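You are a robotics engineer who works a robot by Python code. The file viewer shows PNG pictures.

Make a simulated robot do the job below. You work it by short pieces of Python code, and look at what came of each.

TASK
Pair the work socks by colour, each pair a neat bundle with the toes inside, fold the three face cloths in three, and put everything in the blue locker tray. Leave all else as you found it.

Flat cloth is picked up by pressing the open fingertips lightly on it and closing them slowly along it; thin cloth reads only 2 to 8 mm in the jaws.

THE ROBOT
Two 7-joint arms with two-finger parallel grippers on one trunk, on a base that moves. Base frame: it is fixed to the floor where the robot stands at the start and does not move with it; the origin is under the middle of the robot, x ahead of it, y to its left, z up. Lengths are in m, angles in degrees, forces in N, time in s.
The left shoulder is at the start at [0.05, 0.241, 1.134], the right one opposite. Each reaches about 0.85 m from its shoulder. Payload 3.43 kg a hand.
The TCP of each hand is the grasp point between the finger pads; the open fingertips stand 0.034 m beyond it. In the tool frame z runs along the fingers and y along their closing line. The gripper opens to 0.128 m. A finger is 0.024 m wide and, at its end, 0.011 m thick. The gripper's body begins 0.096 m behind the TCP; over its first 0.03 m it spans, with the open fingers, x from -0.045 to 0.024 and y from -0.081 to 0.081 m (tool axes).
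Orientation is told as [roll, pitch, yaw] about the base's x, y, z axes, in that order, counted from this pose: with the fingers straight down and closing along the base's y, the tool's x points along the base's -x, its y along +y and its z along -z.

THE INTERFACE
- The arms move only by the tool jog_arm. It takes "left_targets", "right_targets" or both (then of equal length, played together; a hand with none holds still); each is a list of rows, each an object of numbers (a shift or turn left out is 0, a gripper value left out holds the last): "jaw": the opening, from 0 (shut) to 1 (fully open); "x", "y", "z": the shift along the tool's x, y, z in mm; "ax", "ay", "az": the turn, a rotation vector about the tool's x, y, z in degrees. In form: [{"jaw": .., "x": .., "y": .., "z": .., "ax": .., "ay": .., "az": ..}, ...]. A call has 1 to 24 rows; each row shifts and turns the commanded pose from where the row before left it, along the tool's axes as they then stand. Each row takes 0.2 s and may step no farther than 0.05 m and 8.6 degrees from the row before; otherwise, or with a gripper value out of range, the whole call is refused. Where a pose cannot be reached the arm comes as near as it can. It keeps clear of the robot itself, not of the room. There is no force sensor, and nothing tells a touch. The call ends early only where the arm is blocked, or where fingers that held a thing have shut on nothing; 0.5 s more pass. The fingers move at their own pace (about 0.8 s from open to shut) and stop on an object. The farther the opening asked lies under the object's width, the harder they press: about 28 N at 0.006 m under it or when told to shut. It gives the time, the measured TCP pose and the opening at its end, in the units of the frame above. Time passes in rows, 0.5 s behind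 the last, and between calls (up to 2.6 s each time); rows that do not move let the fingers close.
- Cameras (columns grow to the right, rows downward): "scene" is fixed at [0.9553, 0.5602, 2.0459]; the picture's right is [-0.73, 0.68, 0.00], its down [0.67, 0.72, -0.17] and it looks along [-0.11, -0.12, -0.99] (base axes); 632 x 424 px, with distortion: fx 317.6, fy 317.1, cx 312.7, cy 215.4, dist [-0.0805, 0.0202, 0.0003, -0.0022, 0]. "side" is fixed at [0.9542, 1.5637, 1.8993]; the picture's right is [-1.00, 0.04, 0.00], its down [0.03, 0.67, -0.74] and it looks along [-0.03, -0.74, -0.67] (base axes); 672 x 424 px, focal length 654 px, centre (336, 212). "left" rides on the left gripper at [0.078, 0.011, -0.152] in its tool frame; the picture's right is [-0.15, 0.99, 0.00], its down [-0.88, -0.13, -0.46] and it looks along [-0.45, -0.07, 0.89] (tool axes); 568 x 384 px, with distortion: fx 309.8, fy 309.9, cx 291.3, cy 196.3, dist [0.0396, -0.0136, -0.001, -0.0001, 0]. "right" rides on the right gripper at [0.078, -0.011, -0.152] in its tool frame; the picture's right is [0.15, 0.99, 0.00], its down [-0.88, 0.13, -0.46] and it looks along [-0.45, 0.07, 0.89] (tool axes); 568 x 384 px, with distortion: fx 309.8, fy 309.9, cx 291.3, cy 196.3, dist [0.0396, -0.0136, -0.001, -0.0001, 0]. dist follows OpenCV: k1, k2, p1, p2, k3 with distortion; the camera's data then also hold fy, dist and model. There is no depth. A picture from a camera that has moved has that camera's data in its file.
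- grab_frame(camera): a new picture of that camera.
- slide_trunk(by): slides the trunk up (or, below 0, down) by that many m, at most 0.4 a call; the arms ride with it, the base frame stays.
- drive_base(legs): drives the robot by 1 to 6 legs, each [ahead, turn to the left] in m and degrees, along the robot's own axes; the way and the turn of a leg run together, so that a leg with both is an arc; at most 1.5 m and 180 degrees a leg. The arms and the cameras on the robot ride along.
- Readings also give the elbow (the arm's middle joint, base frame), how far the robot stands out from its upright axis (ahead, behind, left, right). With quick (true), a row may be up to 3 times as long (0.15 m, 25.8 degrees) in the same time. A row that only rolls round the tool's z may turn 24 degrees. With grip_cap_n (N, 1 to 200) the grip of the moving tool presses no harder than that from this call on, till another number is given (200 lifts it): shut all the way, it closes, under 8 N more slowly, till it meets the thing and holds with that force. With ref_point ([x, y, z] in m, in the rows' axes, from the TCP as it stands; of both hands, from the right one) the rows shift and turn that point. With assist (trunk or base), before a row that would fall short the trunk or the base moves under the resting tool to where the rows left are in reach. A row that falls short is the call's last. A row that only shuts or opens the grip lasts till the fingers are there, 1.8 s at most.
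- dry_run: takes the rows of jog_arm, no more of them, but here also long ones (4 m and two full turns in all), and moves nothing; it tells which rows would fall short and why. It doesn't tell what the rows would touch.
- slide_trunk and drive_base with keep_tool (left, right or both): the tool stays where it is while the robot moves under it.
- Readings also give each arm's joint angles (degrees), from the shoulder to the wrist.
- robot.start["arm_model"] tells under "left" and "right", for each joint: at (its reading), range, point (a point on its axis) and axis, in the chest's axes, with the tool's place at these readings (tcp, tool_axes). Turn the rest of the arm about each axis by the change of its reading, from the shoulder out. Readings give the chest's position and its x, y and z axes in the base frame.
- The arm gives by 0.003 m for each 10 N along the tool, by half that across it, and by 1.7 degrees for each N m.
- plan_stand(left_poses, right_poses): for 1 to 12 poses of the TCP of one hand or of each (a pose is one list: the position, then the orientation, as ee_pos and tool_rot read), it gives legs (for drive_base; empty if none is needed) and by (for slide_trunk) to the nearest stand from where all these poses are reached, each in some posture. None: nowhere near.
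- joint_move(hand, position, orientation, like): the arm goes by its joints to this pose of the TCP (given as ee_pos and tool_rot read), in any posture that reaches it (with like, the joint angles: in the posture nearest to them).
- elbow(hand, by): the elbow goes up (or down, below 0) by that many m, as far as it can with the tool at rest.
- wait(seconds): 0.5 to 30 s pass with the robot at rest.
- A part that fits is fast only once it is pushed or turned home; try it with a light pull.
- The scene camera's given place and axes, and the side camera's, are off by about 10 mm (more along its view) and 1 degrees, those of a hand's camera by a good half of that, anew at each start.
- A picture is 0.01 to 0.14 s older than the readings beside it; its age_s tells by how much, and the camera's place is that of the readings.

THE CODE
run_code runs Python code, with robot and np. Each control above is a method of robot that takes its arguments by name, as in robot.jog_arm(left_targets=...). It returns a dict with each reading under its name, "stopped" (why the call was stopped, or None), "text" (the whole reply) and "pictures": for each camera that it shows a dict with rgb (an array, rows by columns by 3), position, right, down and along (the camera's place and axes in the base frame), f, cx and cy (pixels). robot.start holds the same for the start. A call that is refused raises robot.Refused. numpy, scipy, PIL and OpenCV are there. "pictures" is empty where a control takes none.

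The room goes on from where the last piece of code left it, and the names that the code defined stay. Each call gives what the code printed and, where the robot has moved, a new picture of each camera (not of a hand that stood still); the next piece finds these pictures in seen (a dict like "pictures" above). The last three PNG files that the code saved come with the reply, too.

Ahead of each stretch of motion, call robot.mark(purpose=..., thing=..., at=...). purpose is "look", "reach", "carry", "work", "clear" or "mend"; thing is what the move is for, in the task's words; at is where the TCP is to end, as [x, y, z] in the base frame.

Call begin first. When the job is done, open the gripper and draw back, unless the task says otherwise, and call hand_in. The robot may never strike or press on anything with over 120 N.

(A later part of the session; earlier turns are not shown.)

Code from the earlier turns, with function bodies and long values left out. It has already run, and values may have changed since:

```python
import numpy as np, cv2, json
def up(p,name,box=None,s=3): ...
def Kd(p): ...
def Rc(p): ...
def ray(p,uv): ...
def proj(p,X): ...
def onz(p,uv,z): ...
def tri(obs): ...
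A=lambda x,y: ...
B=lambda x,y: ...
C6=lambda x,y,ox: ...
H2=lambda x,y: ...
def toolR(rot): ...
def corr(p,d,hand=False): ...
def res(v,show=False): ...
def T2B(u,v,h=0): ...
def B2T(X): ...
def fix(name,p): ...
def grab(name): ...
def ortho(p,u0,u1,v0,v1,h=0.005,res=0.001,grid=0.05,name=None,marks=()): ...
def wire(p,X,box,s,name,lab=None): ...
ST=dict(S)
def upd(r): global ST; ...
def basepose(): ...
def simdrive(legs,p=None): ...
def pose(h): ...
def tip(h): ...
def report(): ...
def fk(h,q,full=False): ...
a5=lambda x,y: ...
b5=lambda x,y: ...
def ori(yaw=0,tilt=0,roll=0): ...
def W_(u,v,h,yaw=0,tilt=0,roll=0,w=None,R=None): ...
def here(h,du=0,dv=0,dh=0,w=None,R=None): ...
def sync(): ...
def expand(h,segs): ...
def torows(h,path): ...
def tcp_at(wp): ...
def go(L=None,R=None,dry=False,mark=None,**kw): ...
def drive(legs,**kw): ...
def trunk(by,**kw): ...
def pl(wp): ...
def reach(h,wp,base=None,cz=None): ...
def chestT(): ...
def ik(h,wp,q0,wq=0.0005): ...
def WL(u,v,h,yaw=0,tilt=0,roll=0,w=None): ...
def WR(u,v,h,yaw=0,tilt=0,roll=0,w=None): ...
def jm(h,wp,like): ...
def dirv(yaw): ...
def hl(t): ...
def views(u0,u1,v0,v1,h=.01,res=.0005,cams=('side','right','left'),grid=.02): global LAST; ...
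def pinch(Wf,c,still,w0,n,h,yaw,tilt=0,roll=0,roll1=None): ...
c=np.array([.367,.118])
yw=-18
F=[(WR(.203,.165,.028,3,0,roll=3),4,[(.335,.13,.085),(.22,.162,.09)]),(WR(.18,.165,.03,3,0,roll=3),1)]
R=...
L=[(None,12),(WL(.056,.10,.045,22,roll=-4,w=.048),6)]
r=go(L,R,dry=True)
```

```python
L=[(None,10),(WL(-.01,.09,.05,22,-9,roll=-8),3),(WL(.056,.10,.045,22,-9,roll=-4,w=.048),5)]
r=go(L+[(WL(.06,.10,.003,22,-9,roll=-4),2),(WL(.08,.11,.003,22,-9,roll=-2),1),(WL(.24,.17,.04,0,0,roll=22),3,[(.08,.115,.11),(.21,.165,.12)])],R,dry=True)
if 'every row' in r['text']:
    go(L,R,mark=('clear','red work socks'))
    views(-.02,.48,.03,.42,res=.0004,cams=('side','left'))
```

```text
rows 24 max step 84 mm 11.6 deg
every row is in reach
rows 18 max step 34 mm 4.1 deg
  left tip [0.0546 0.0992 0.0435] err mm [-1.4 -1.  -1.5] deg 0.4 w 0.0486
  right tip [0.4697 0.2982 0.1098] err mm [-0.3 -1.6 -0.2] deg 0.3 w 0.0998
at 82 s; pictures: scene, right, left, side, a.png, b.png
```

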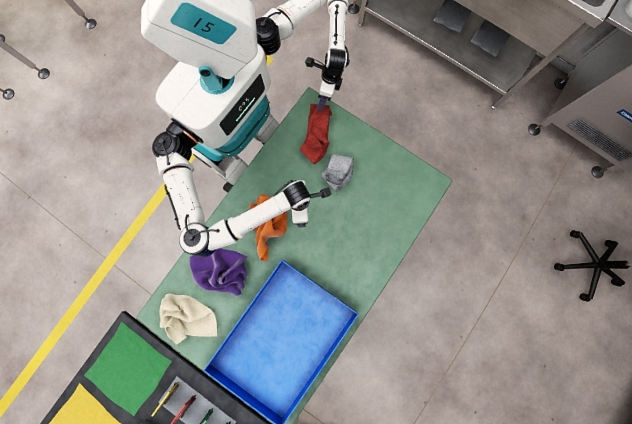

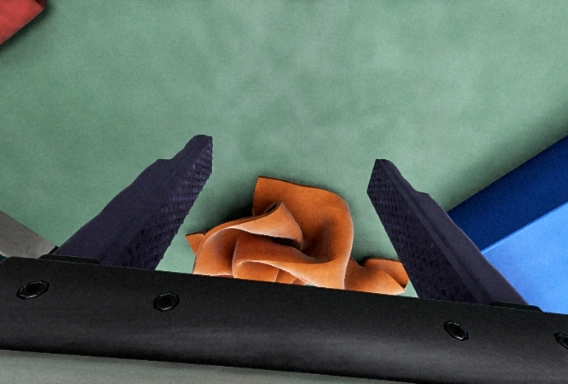

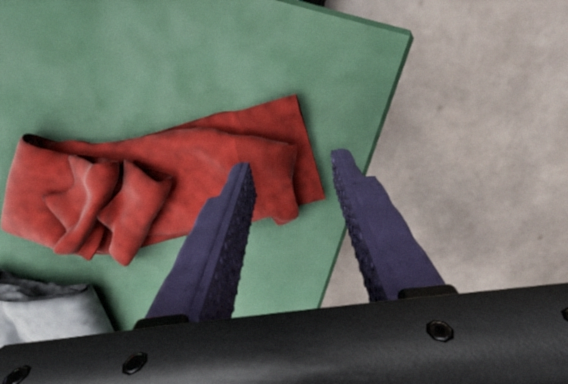

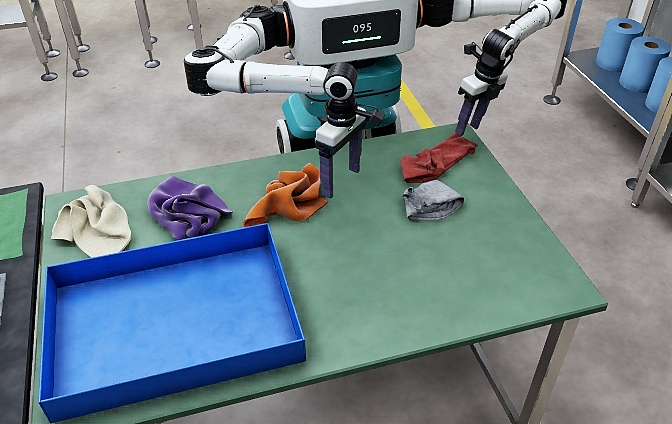

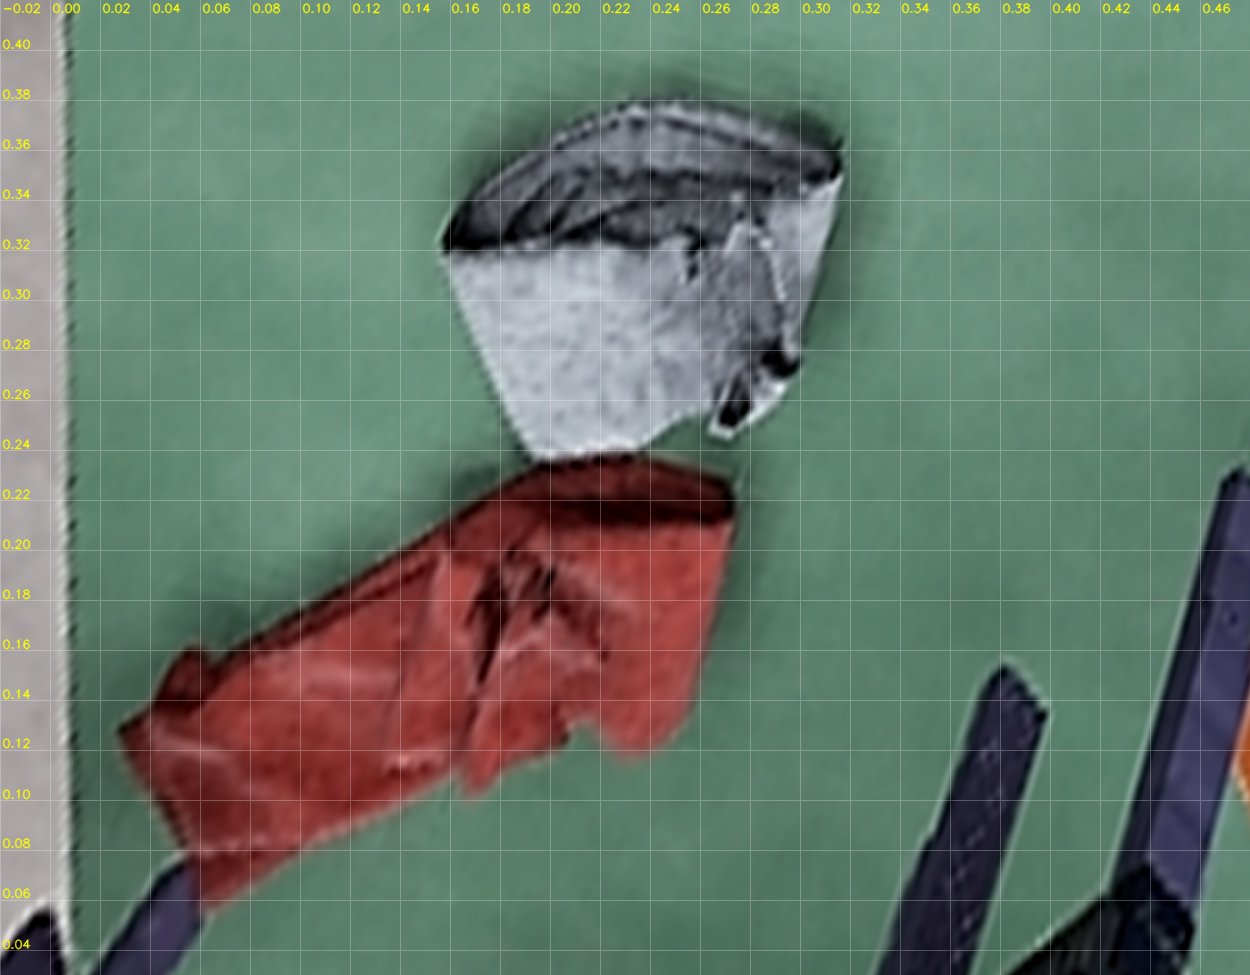

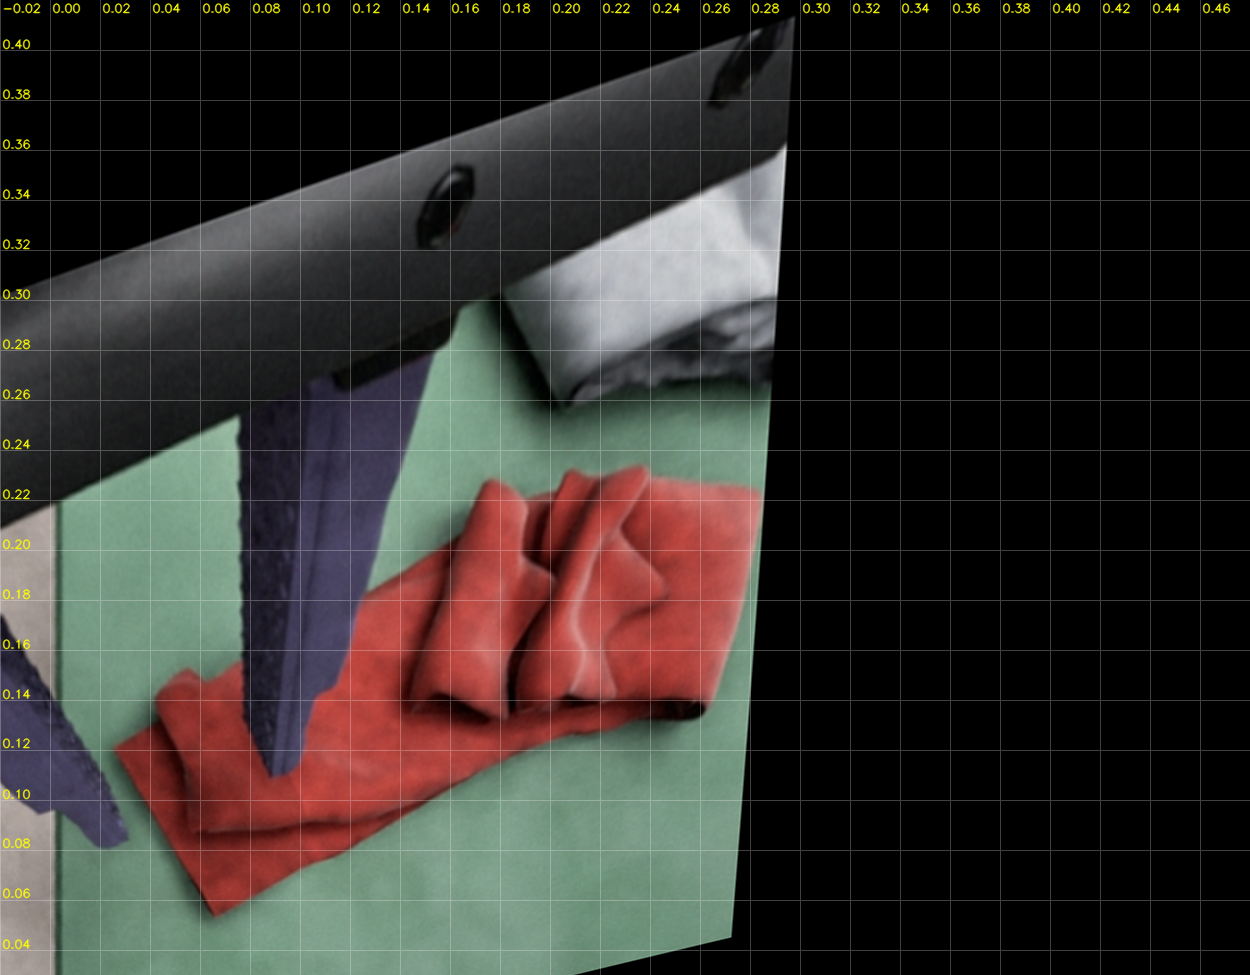

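```python
c=np.array([.055,.107]); yw=25
L=[(WL(*c,.02,yw,-7,roll=-4,w=.042),2),(WL(*c,.002,yw,-7,roll=-4),2)]+pinch(WL,c,+1,.042,7,.002,yw,-7,-4,-2)
go(L,None,mark=('reach','red work socks, cuffs'))
if ST['left_grip_width']>.0035:
    go([(WL(.25,.18,.052,2,-3,roll=22),12,[(.075,.118,.105),(.205,.172,.115)])],None,mark=('work','red work socks, cuffs over the toes'))
up(grab('side'),'a.png',(320,110,560,270),6)
```

```text
rows 13 max step 13 mm 1.8 deg
  left tip [0.0685 0.1143 0.0048] err mm [-1.7 -0.1  2.9] deg 0.5 w 0.0038
rows 12 max step 22 mm 2.9 deg
  left tip [0.2485 0.1798 0.0501] err mm [-1.4 -0.3 -1.9] deg 0.2 w 0.0038
at 89 s; pictures: scene, left, side, a.png
```

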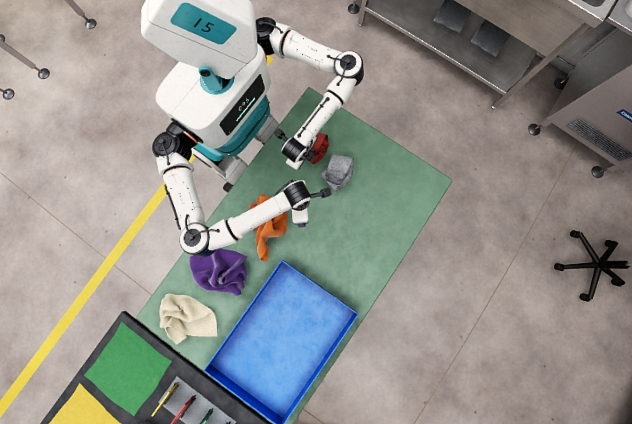

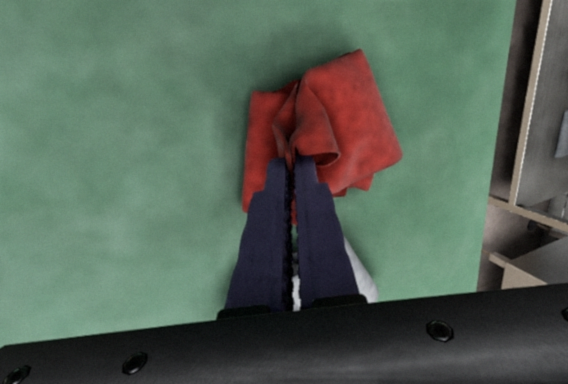

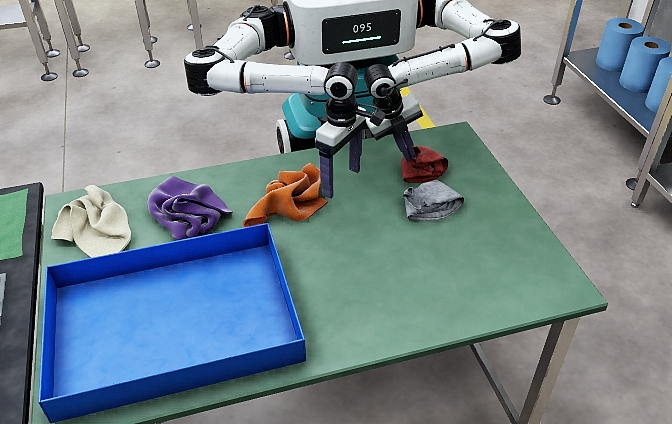

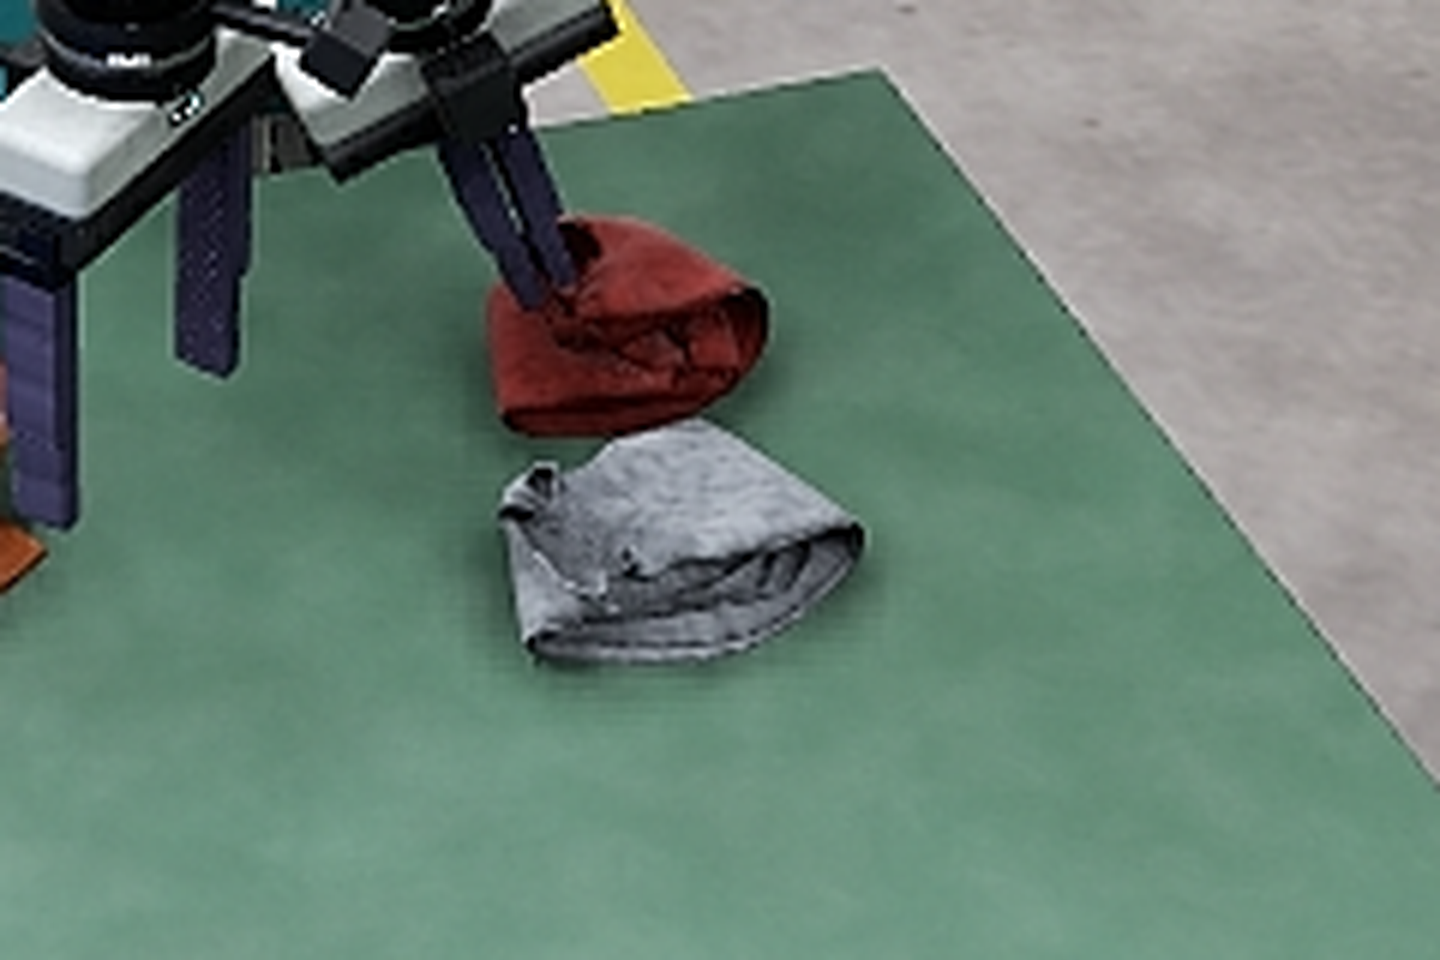

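```python
L=[(WL(.262,.186,.036,0,-3,roll=22),3),(WL(.274,.186,.032,0,-3,roll=20,w=.03),4),(None,1),(WL(.306,.186,.028,0,-3,roll=13),4),(WL(.295,.18,.10,-10,0,roll=5),3),(WL(.21,.178,.10,-55,0,w=.128),6)]
r=go(L,None,dry=True)
if 'every row' in r['text']:
    go(L,None,mark=('work','red work socks, cuffs smoothed'))
    views(.1,.4,.08,.42,res=.0004,h=.02,cams=('side','left'))
    up(LAST['side'],'c.png',(370,130,490,240),10)
```

```text
rows 21 max step 25 mm 7.5 deg
every row is in reach
rows 21 max step 25 mm 7.5 deg
  left tip [0.2093 0.1776 0.0981] err mm [-0.8 -0.5 -1.9] deg 0.2 w 0.1274
at 93 s; pictures: scene, left, side, a.png, b.png, c.png
```

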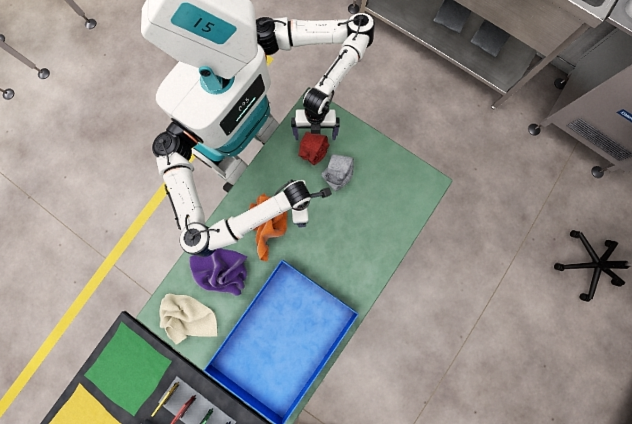

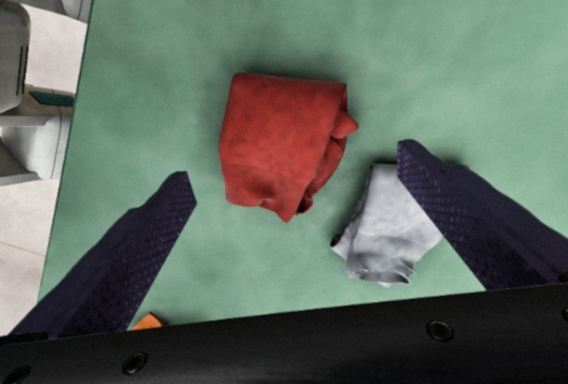

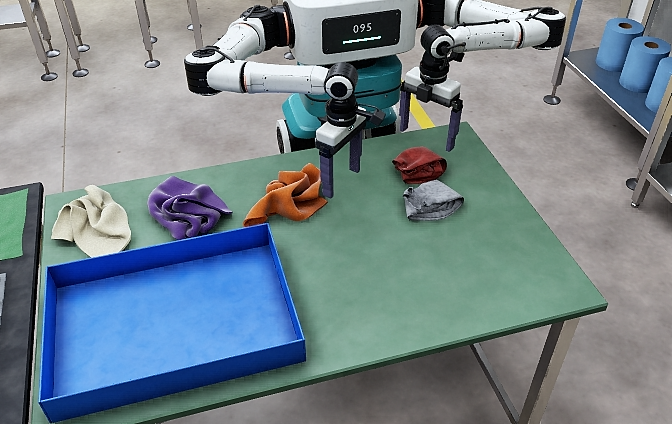

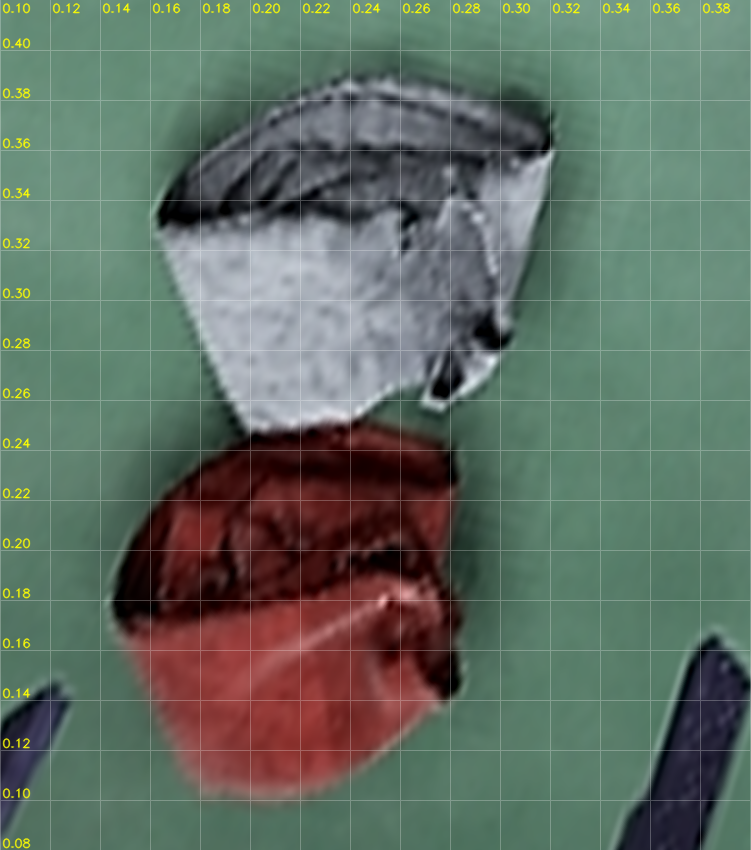

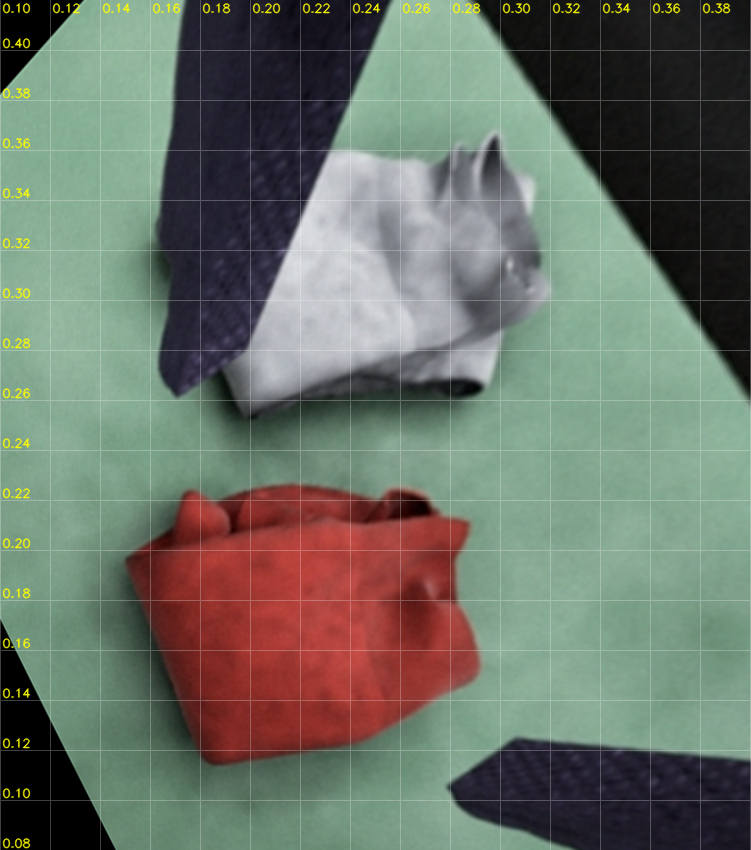

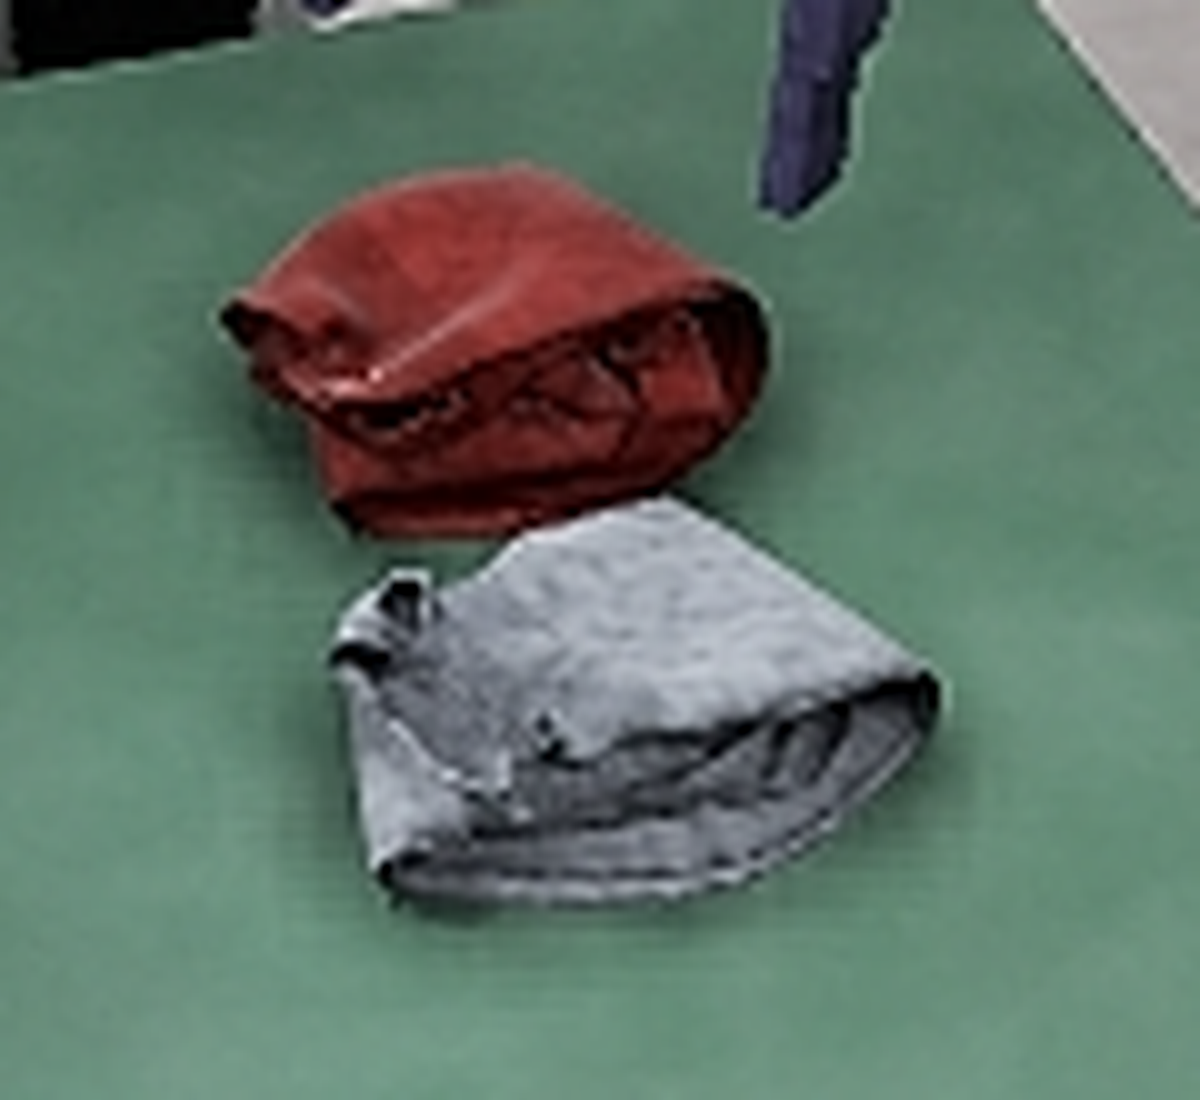

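```python
L=[(WL(.213,.181,.062,-88,0),4),(WL(.213,.181,.002,-88,0),5),(WL(.213,.178,.002,-88,0,w=.052),7),(None,1)]
r=go(L,None,dry=True)
if 'every row' in r['text']:
    go(L,None,mark=('reach','red sock bundle'))
    up(grab('side'),'c.png',(370,120,490,230),10)
```

```text
rows 17 max step 12 mm 8.2 deg
every row is in reach
rows 17 max step 12 mm 8.2 deg
  left tip [0.2121 0.1782 0.0004] err mm [-0.8  0.1 -1.6] deg 0.2 w 0.0506
at 104 s; pictures: scene, left, side, c.png
```

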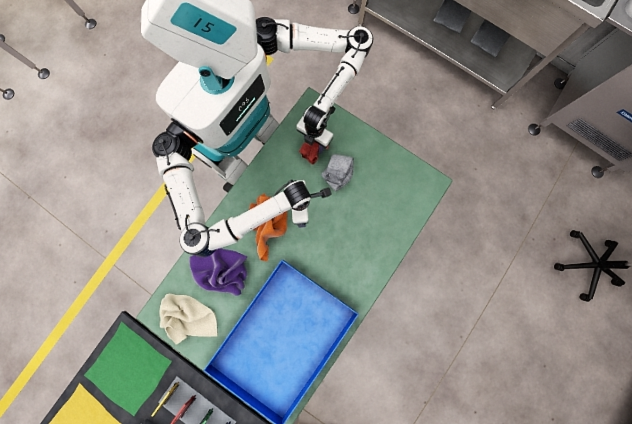

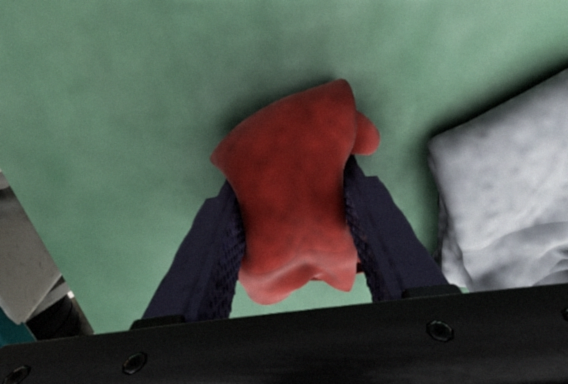

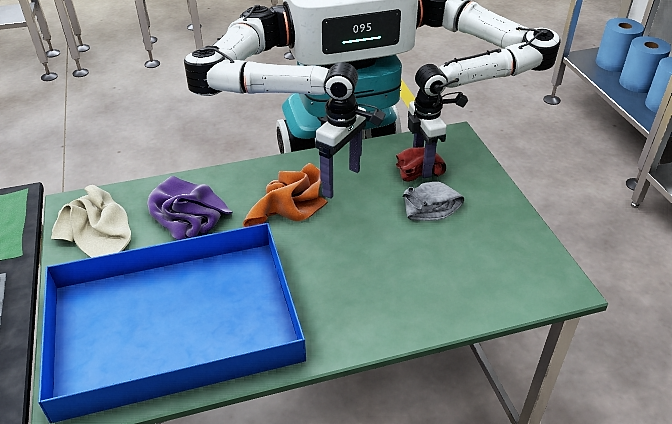

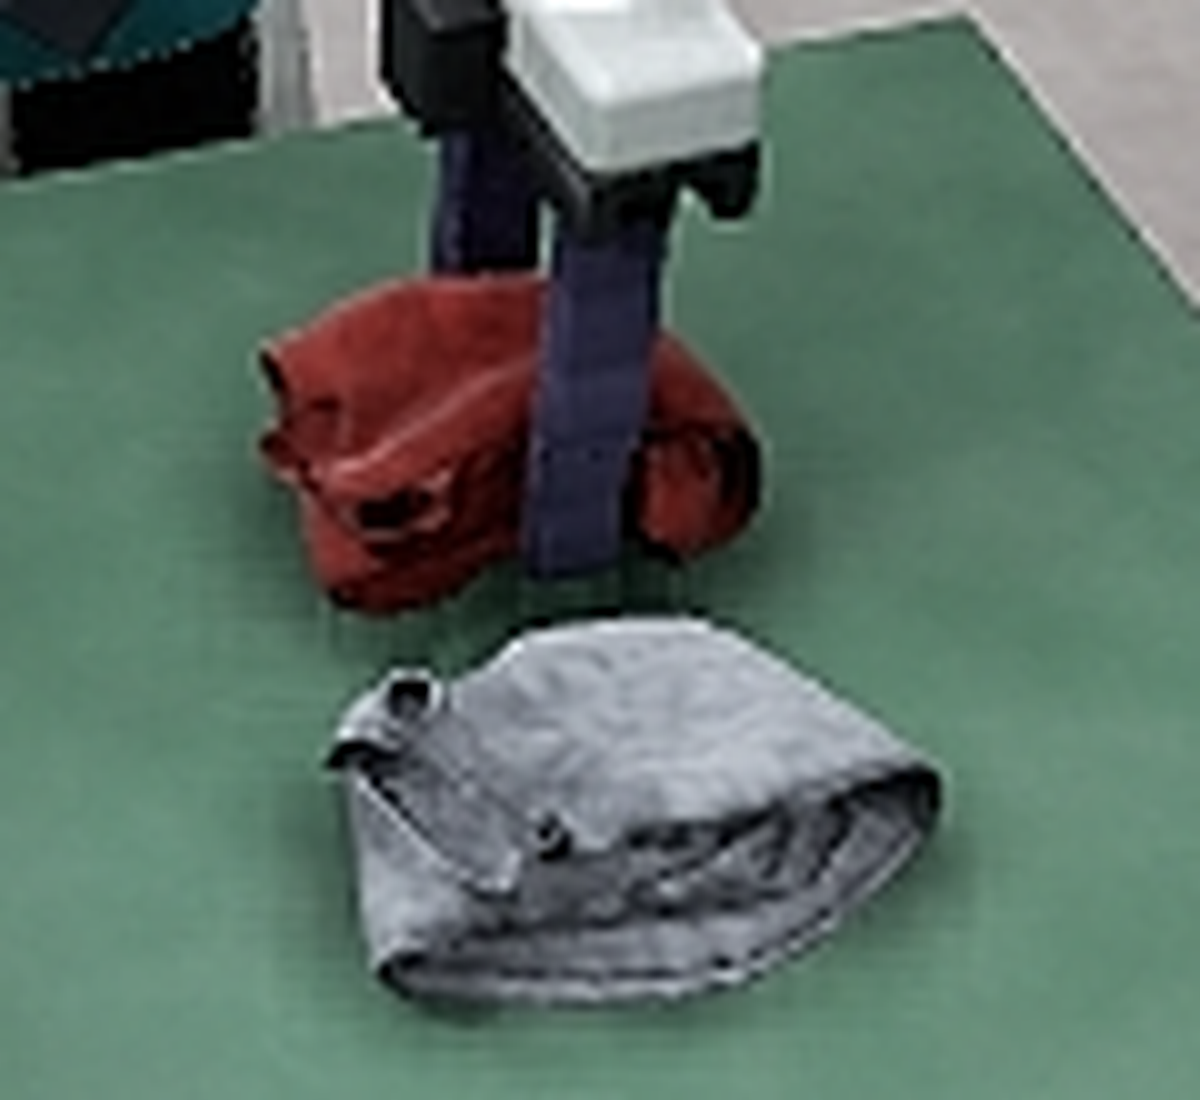

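```python
go([(WL(.213,.178,.003,-88,0,w=.04),2),(None,1),(WL(.205,.178,.045,-88,0),4)],None,mark=('carry','red sock bundle'))
up(grab('side'),'c.png',(370,110,490,220),10)
```

```text
rows 7 max step 11 mm 0.0 deg
  left tip [0.2038 0.1775 0.0435] err mm [-1.1 -0.6 -1.5] deg 0.2 w 0.0403
at 108 s; pictures: scene, left, side, c.png
```

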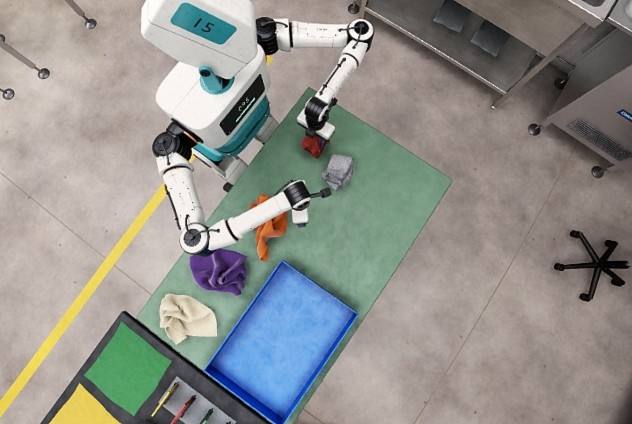

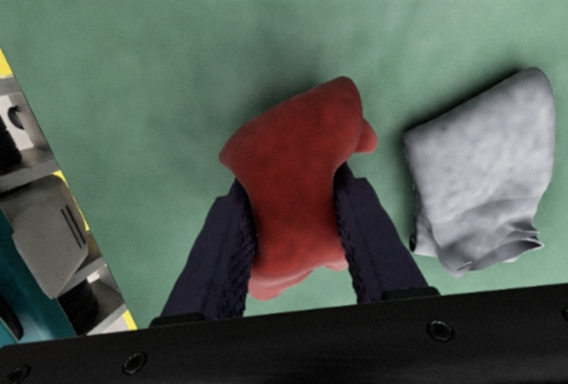

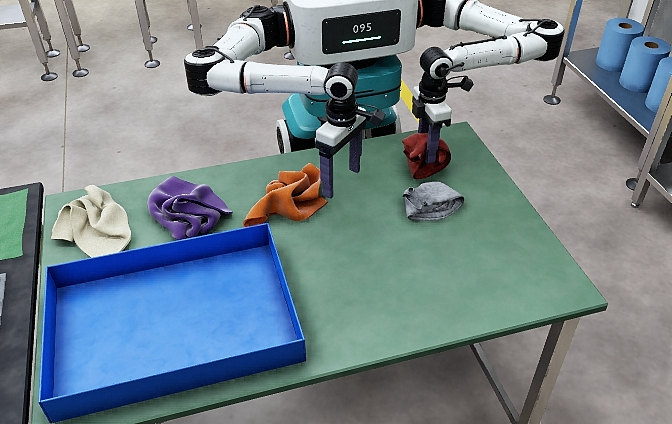

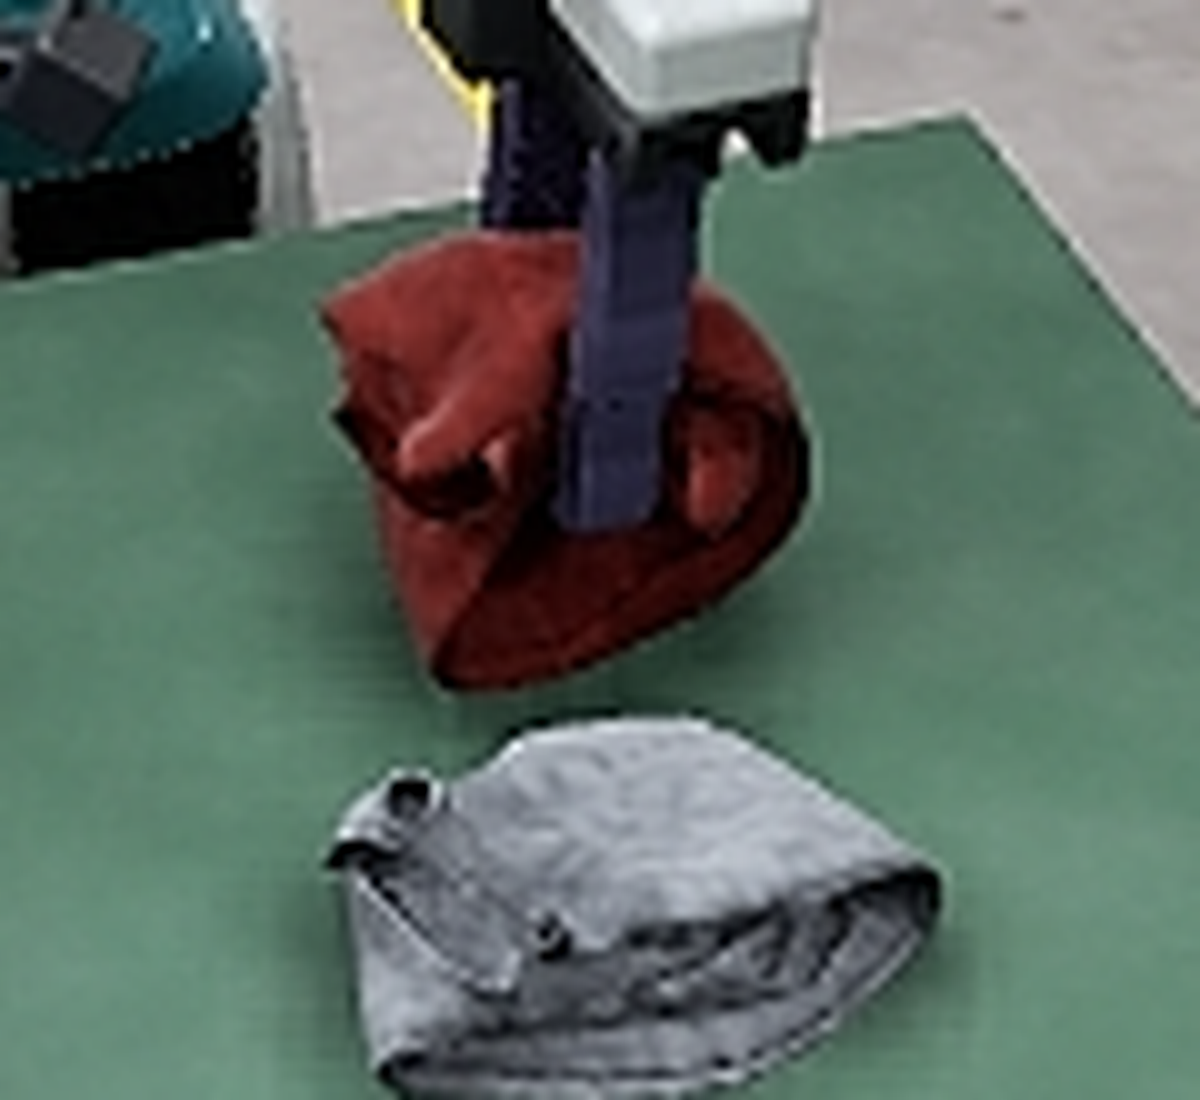

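```python
go([(WL(.213,.178,.003,-88,0),4),(WL(.213,.178,.003,-88,0,w=.014),6),(None,1),(WL(.205,.178,.05,-88,0),4)],None,mark=('mend','red sock bundle'))
up(grab('side'),'c.png',(370,110,490,220),10)
```

```text
rows 15 max step 12 mm 0.0 deg
  left tip [0.2042 0.178  0.0488] err mm [-0.6 -0.1 -1.2] deg 0.4 w 0.0166
at 113 s; pictures: scene, left, side, c.png
```

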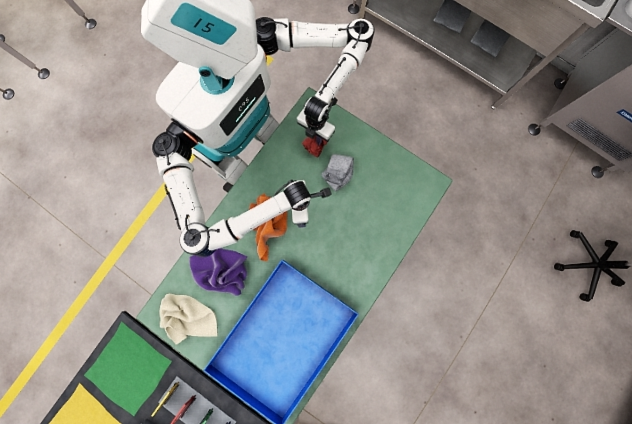

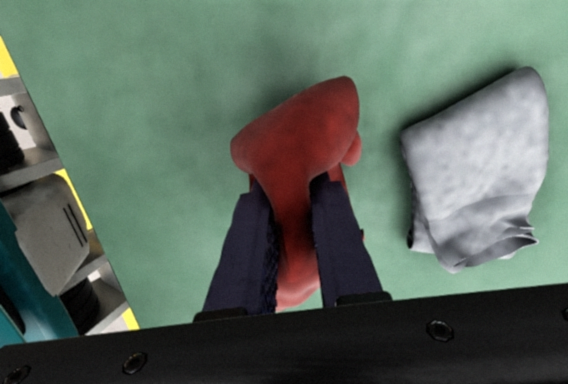

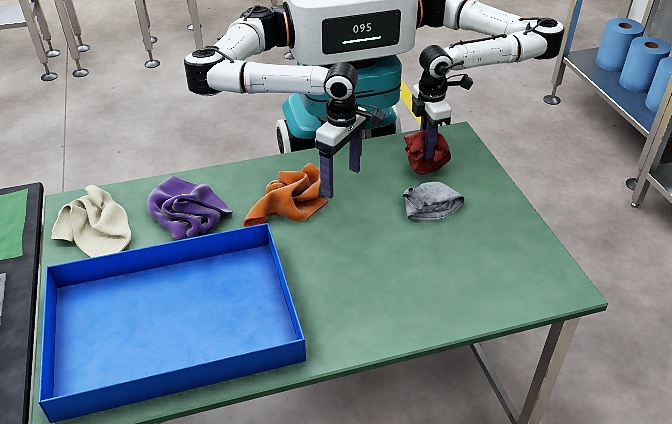

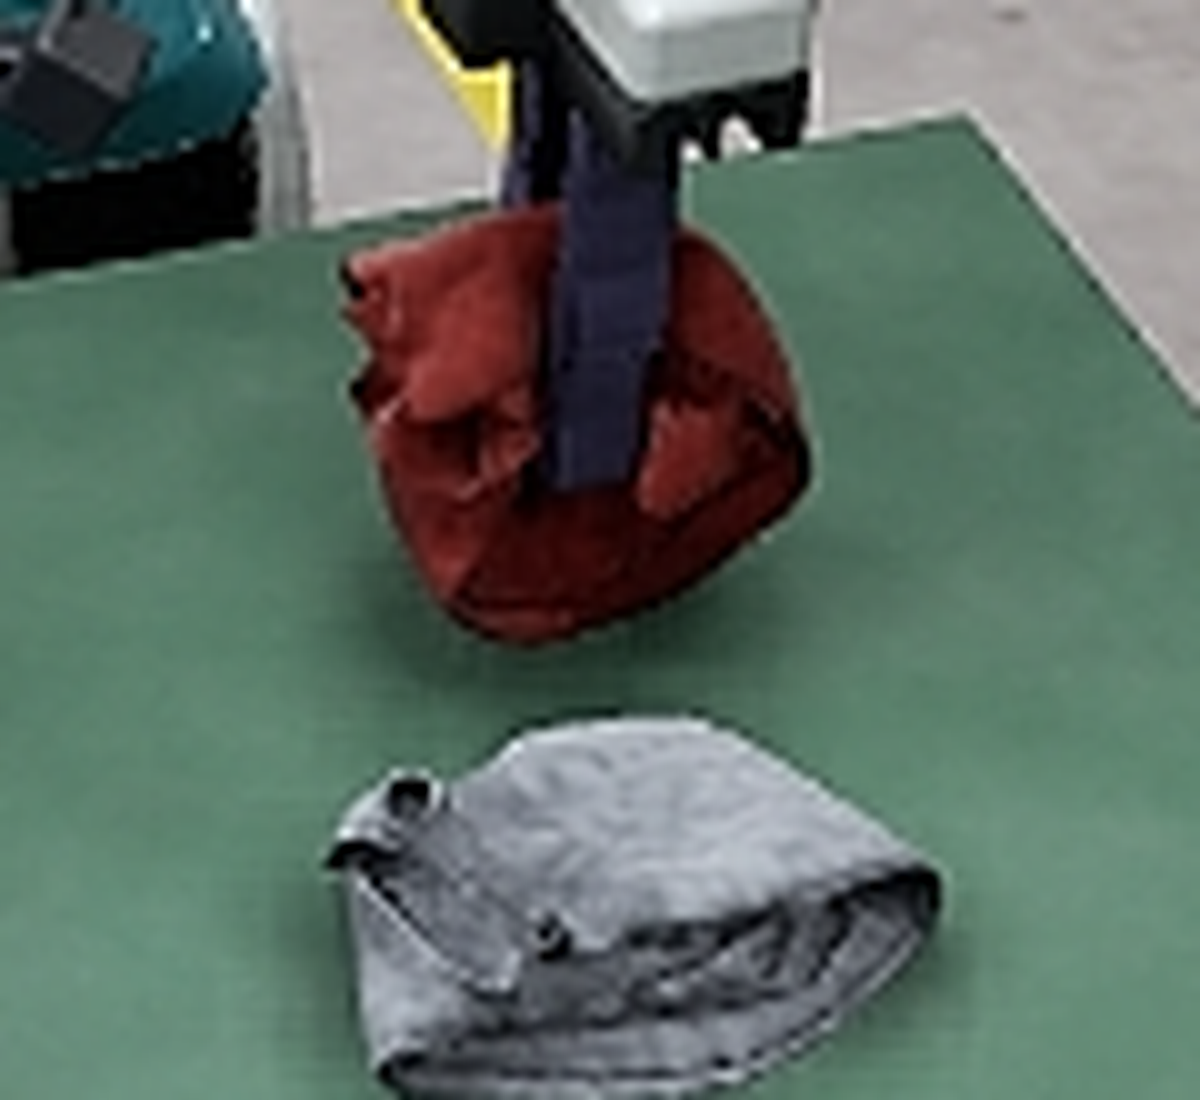

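```python
L=[(WL(.06,.19,.16,-70,0),7,[(.19,.178,.13)])]
R=[(WR(.40,.315,.11,58,0,w=.128),4),(WR(.243,.325,.065,90,0),6,[(.29,.325,.11)]),(WR(.243,.325,.0005,90,0),5),(WR(.243,.32,.0005,90,0,w=.012),9),(None,1)]
r=go(L,R,dry=True)
if 'every row' in r['text']:
    go(L,R,mark=('reach','grey sock bundle'))
    go(None,[(WR(.25,.32,.06,90,0),4)],mark=('carry','grey sock bundle'))
    up(grab('side'),'c.png',(370,130,490,240),10)
```

```text
rows 25 max step 28 mm 5.3 deg
every row is in reach
rows 25 max step 28 mm 5.3 deg
  left tip [0.059  0.1901 0.1588] err mm [-1.  -0.1 -1.2] deg 0.4 w 0.0163
  right tip [0.2421 0.3239 0.0258] err mm [-1.1 -1.  -0.5] deg 0.2 w 0.128
  left tip [0.059  0.1898 0.1589] err mm [-0.9 -0.3 -1.1] deg 0.4 w 0.0163
  right tip [0.2419 0.3187 0.0008] err mm [-1.3 -1.1  0.3] deg 0.4 w 0.0166
rows 4 max step 15 mm 0.0 deg
  right tip [0.2496 0.3189 0.0604] err mm [-0.6 -1.   0.4] deg 0.4 w 0.0166
at 127 s; pictures: scene, right, left, side, c.png
```

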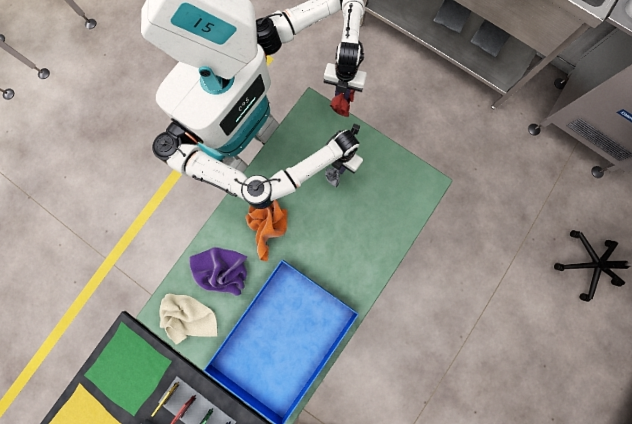

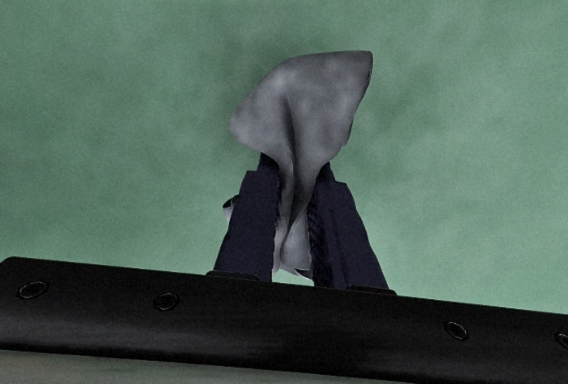

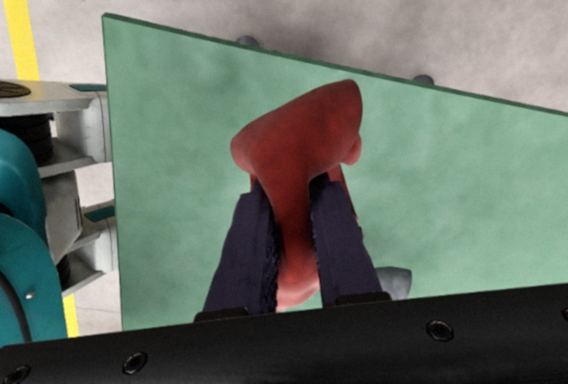

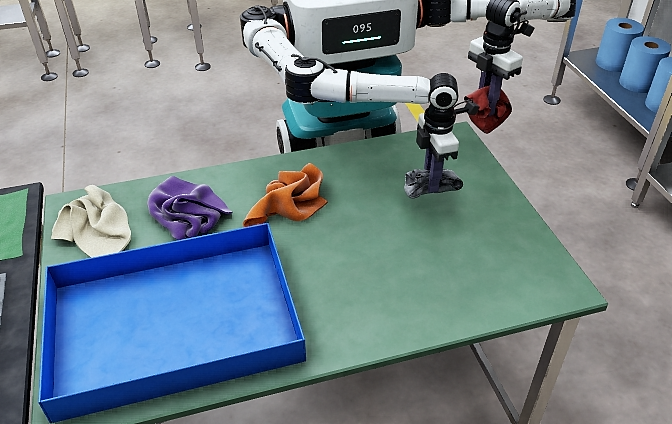

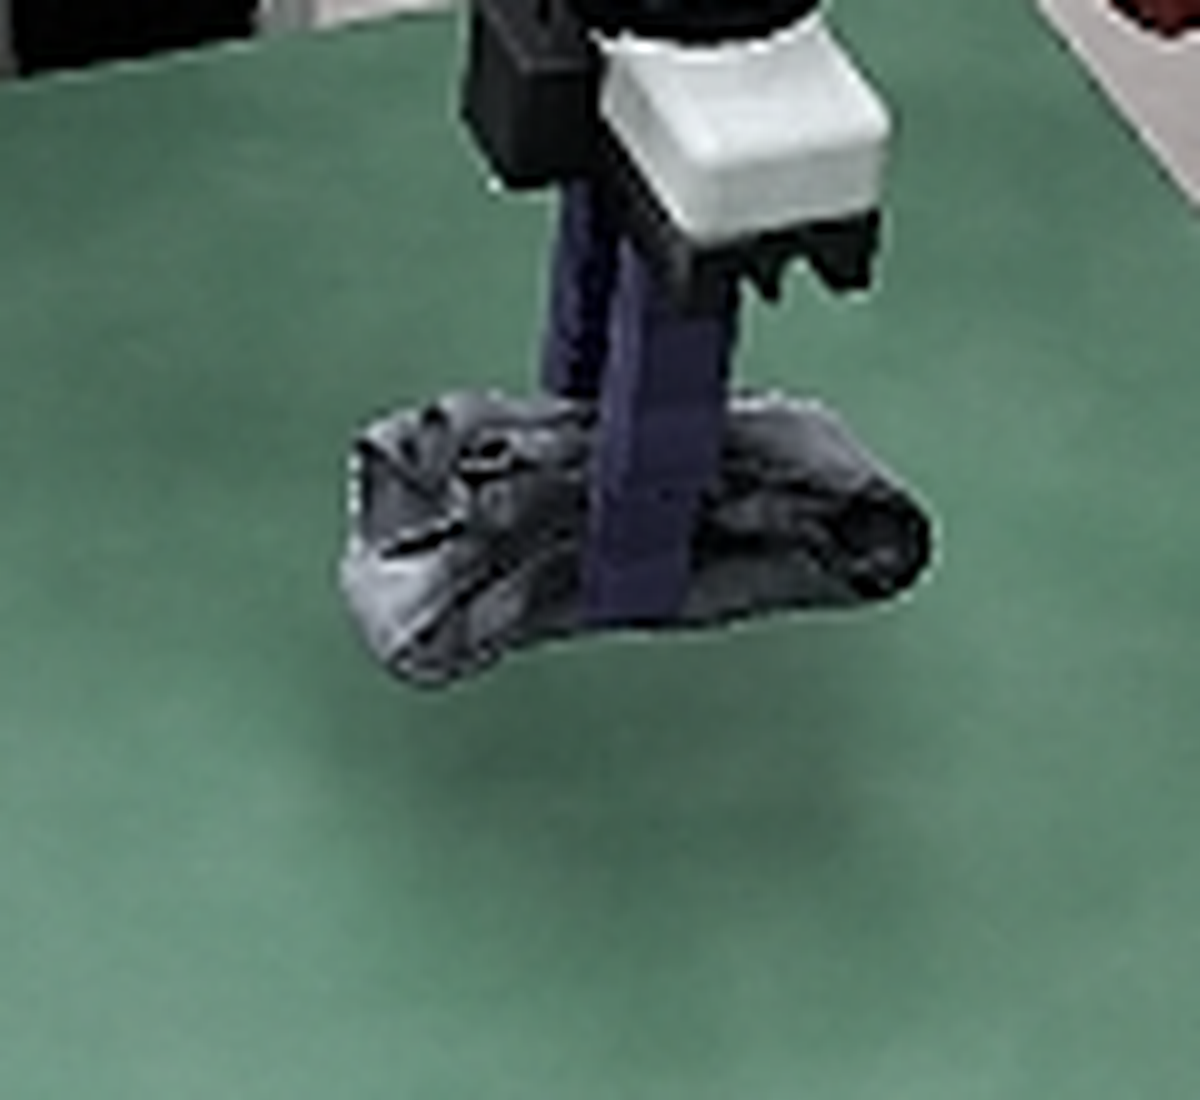

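```python
L=[(WL(.15,.22,.18,-55,0),8)]
R=[(WR(.52,.24,.17,25,0),10,[(.28,.32,.16)])]
r=go(L,R,dry=True)
legs=[[-0.19,0],[0,-97],[0.432,62]]
simdrive(legs)
if 'every row' in r['text']:
    go(L,R,mark=('carry','sock bundles'))
    robot.mark(purpose='carry',thing='sock bundles',at=list(T2B(.78,.22,.21)))
    drive(legs)
```

```text
rows 10 max step 32 mm 6.5 deg
every row is in reach
  -> 0.322 -0.352 89.7
  -> 0.322 -0.352 -7.3
  -> 0.698 -0.187 54.7
rows 10 max step 32 mm 6.5 deg
  left tip [0.1492 0.2198 0.1781] err mm [-0.7 -0.2 -1.9] deg 0.2 w 0.016
  right tip [0.5192 0.2375 0.1709] err mm [-0.8 -2.3  0.9] deg 0.4 w 0.0157
STOPPED: stopped in leg 3: the held thing left the tool; the commanded pose is now the measured one
['stopped in leg 3: the held thing left the tool; the commanded pose is now the measured one']
t 145.2 base [ 0.691 -0.199 52.778] chest z 1.1338 out [0.49, 0.28, 0.51, 0.52]
left tip [0.7785 0.2116 0.1783] z [-0.01  0.   -1.  ] y [0.03 1.   0.  ] w 0.015 q [105.4, 45.1, -81.9, 114.7, 108.0, -102.7, 17.6] elb [0.5  0.29 0.38]
right tip [1.0853 0.0043 0.1706] z [-0. -0. -1.] y [ 0.98 -0.21  0.  ] w 0.0147 q [107.0, 47.2, -86.4, 111.7, -73.0, 100.6, 41.3] elb [ 1.21 -0.26  0.38]
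at 146 s; pictures: scene, right, left, side
```

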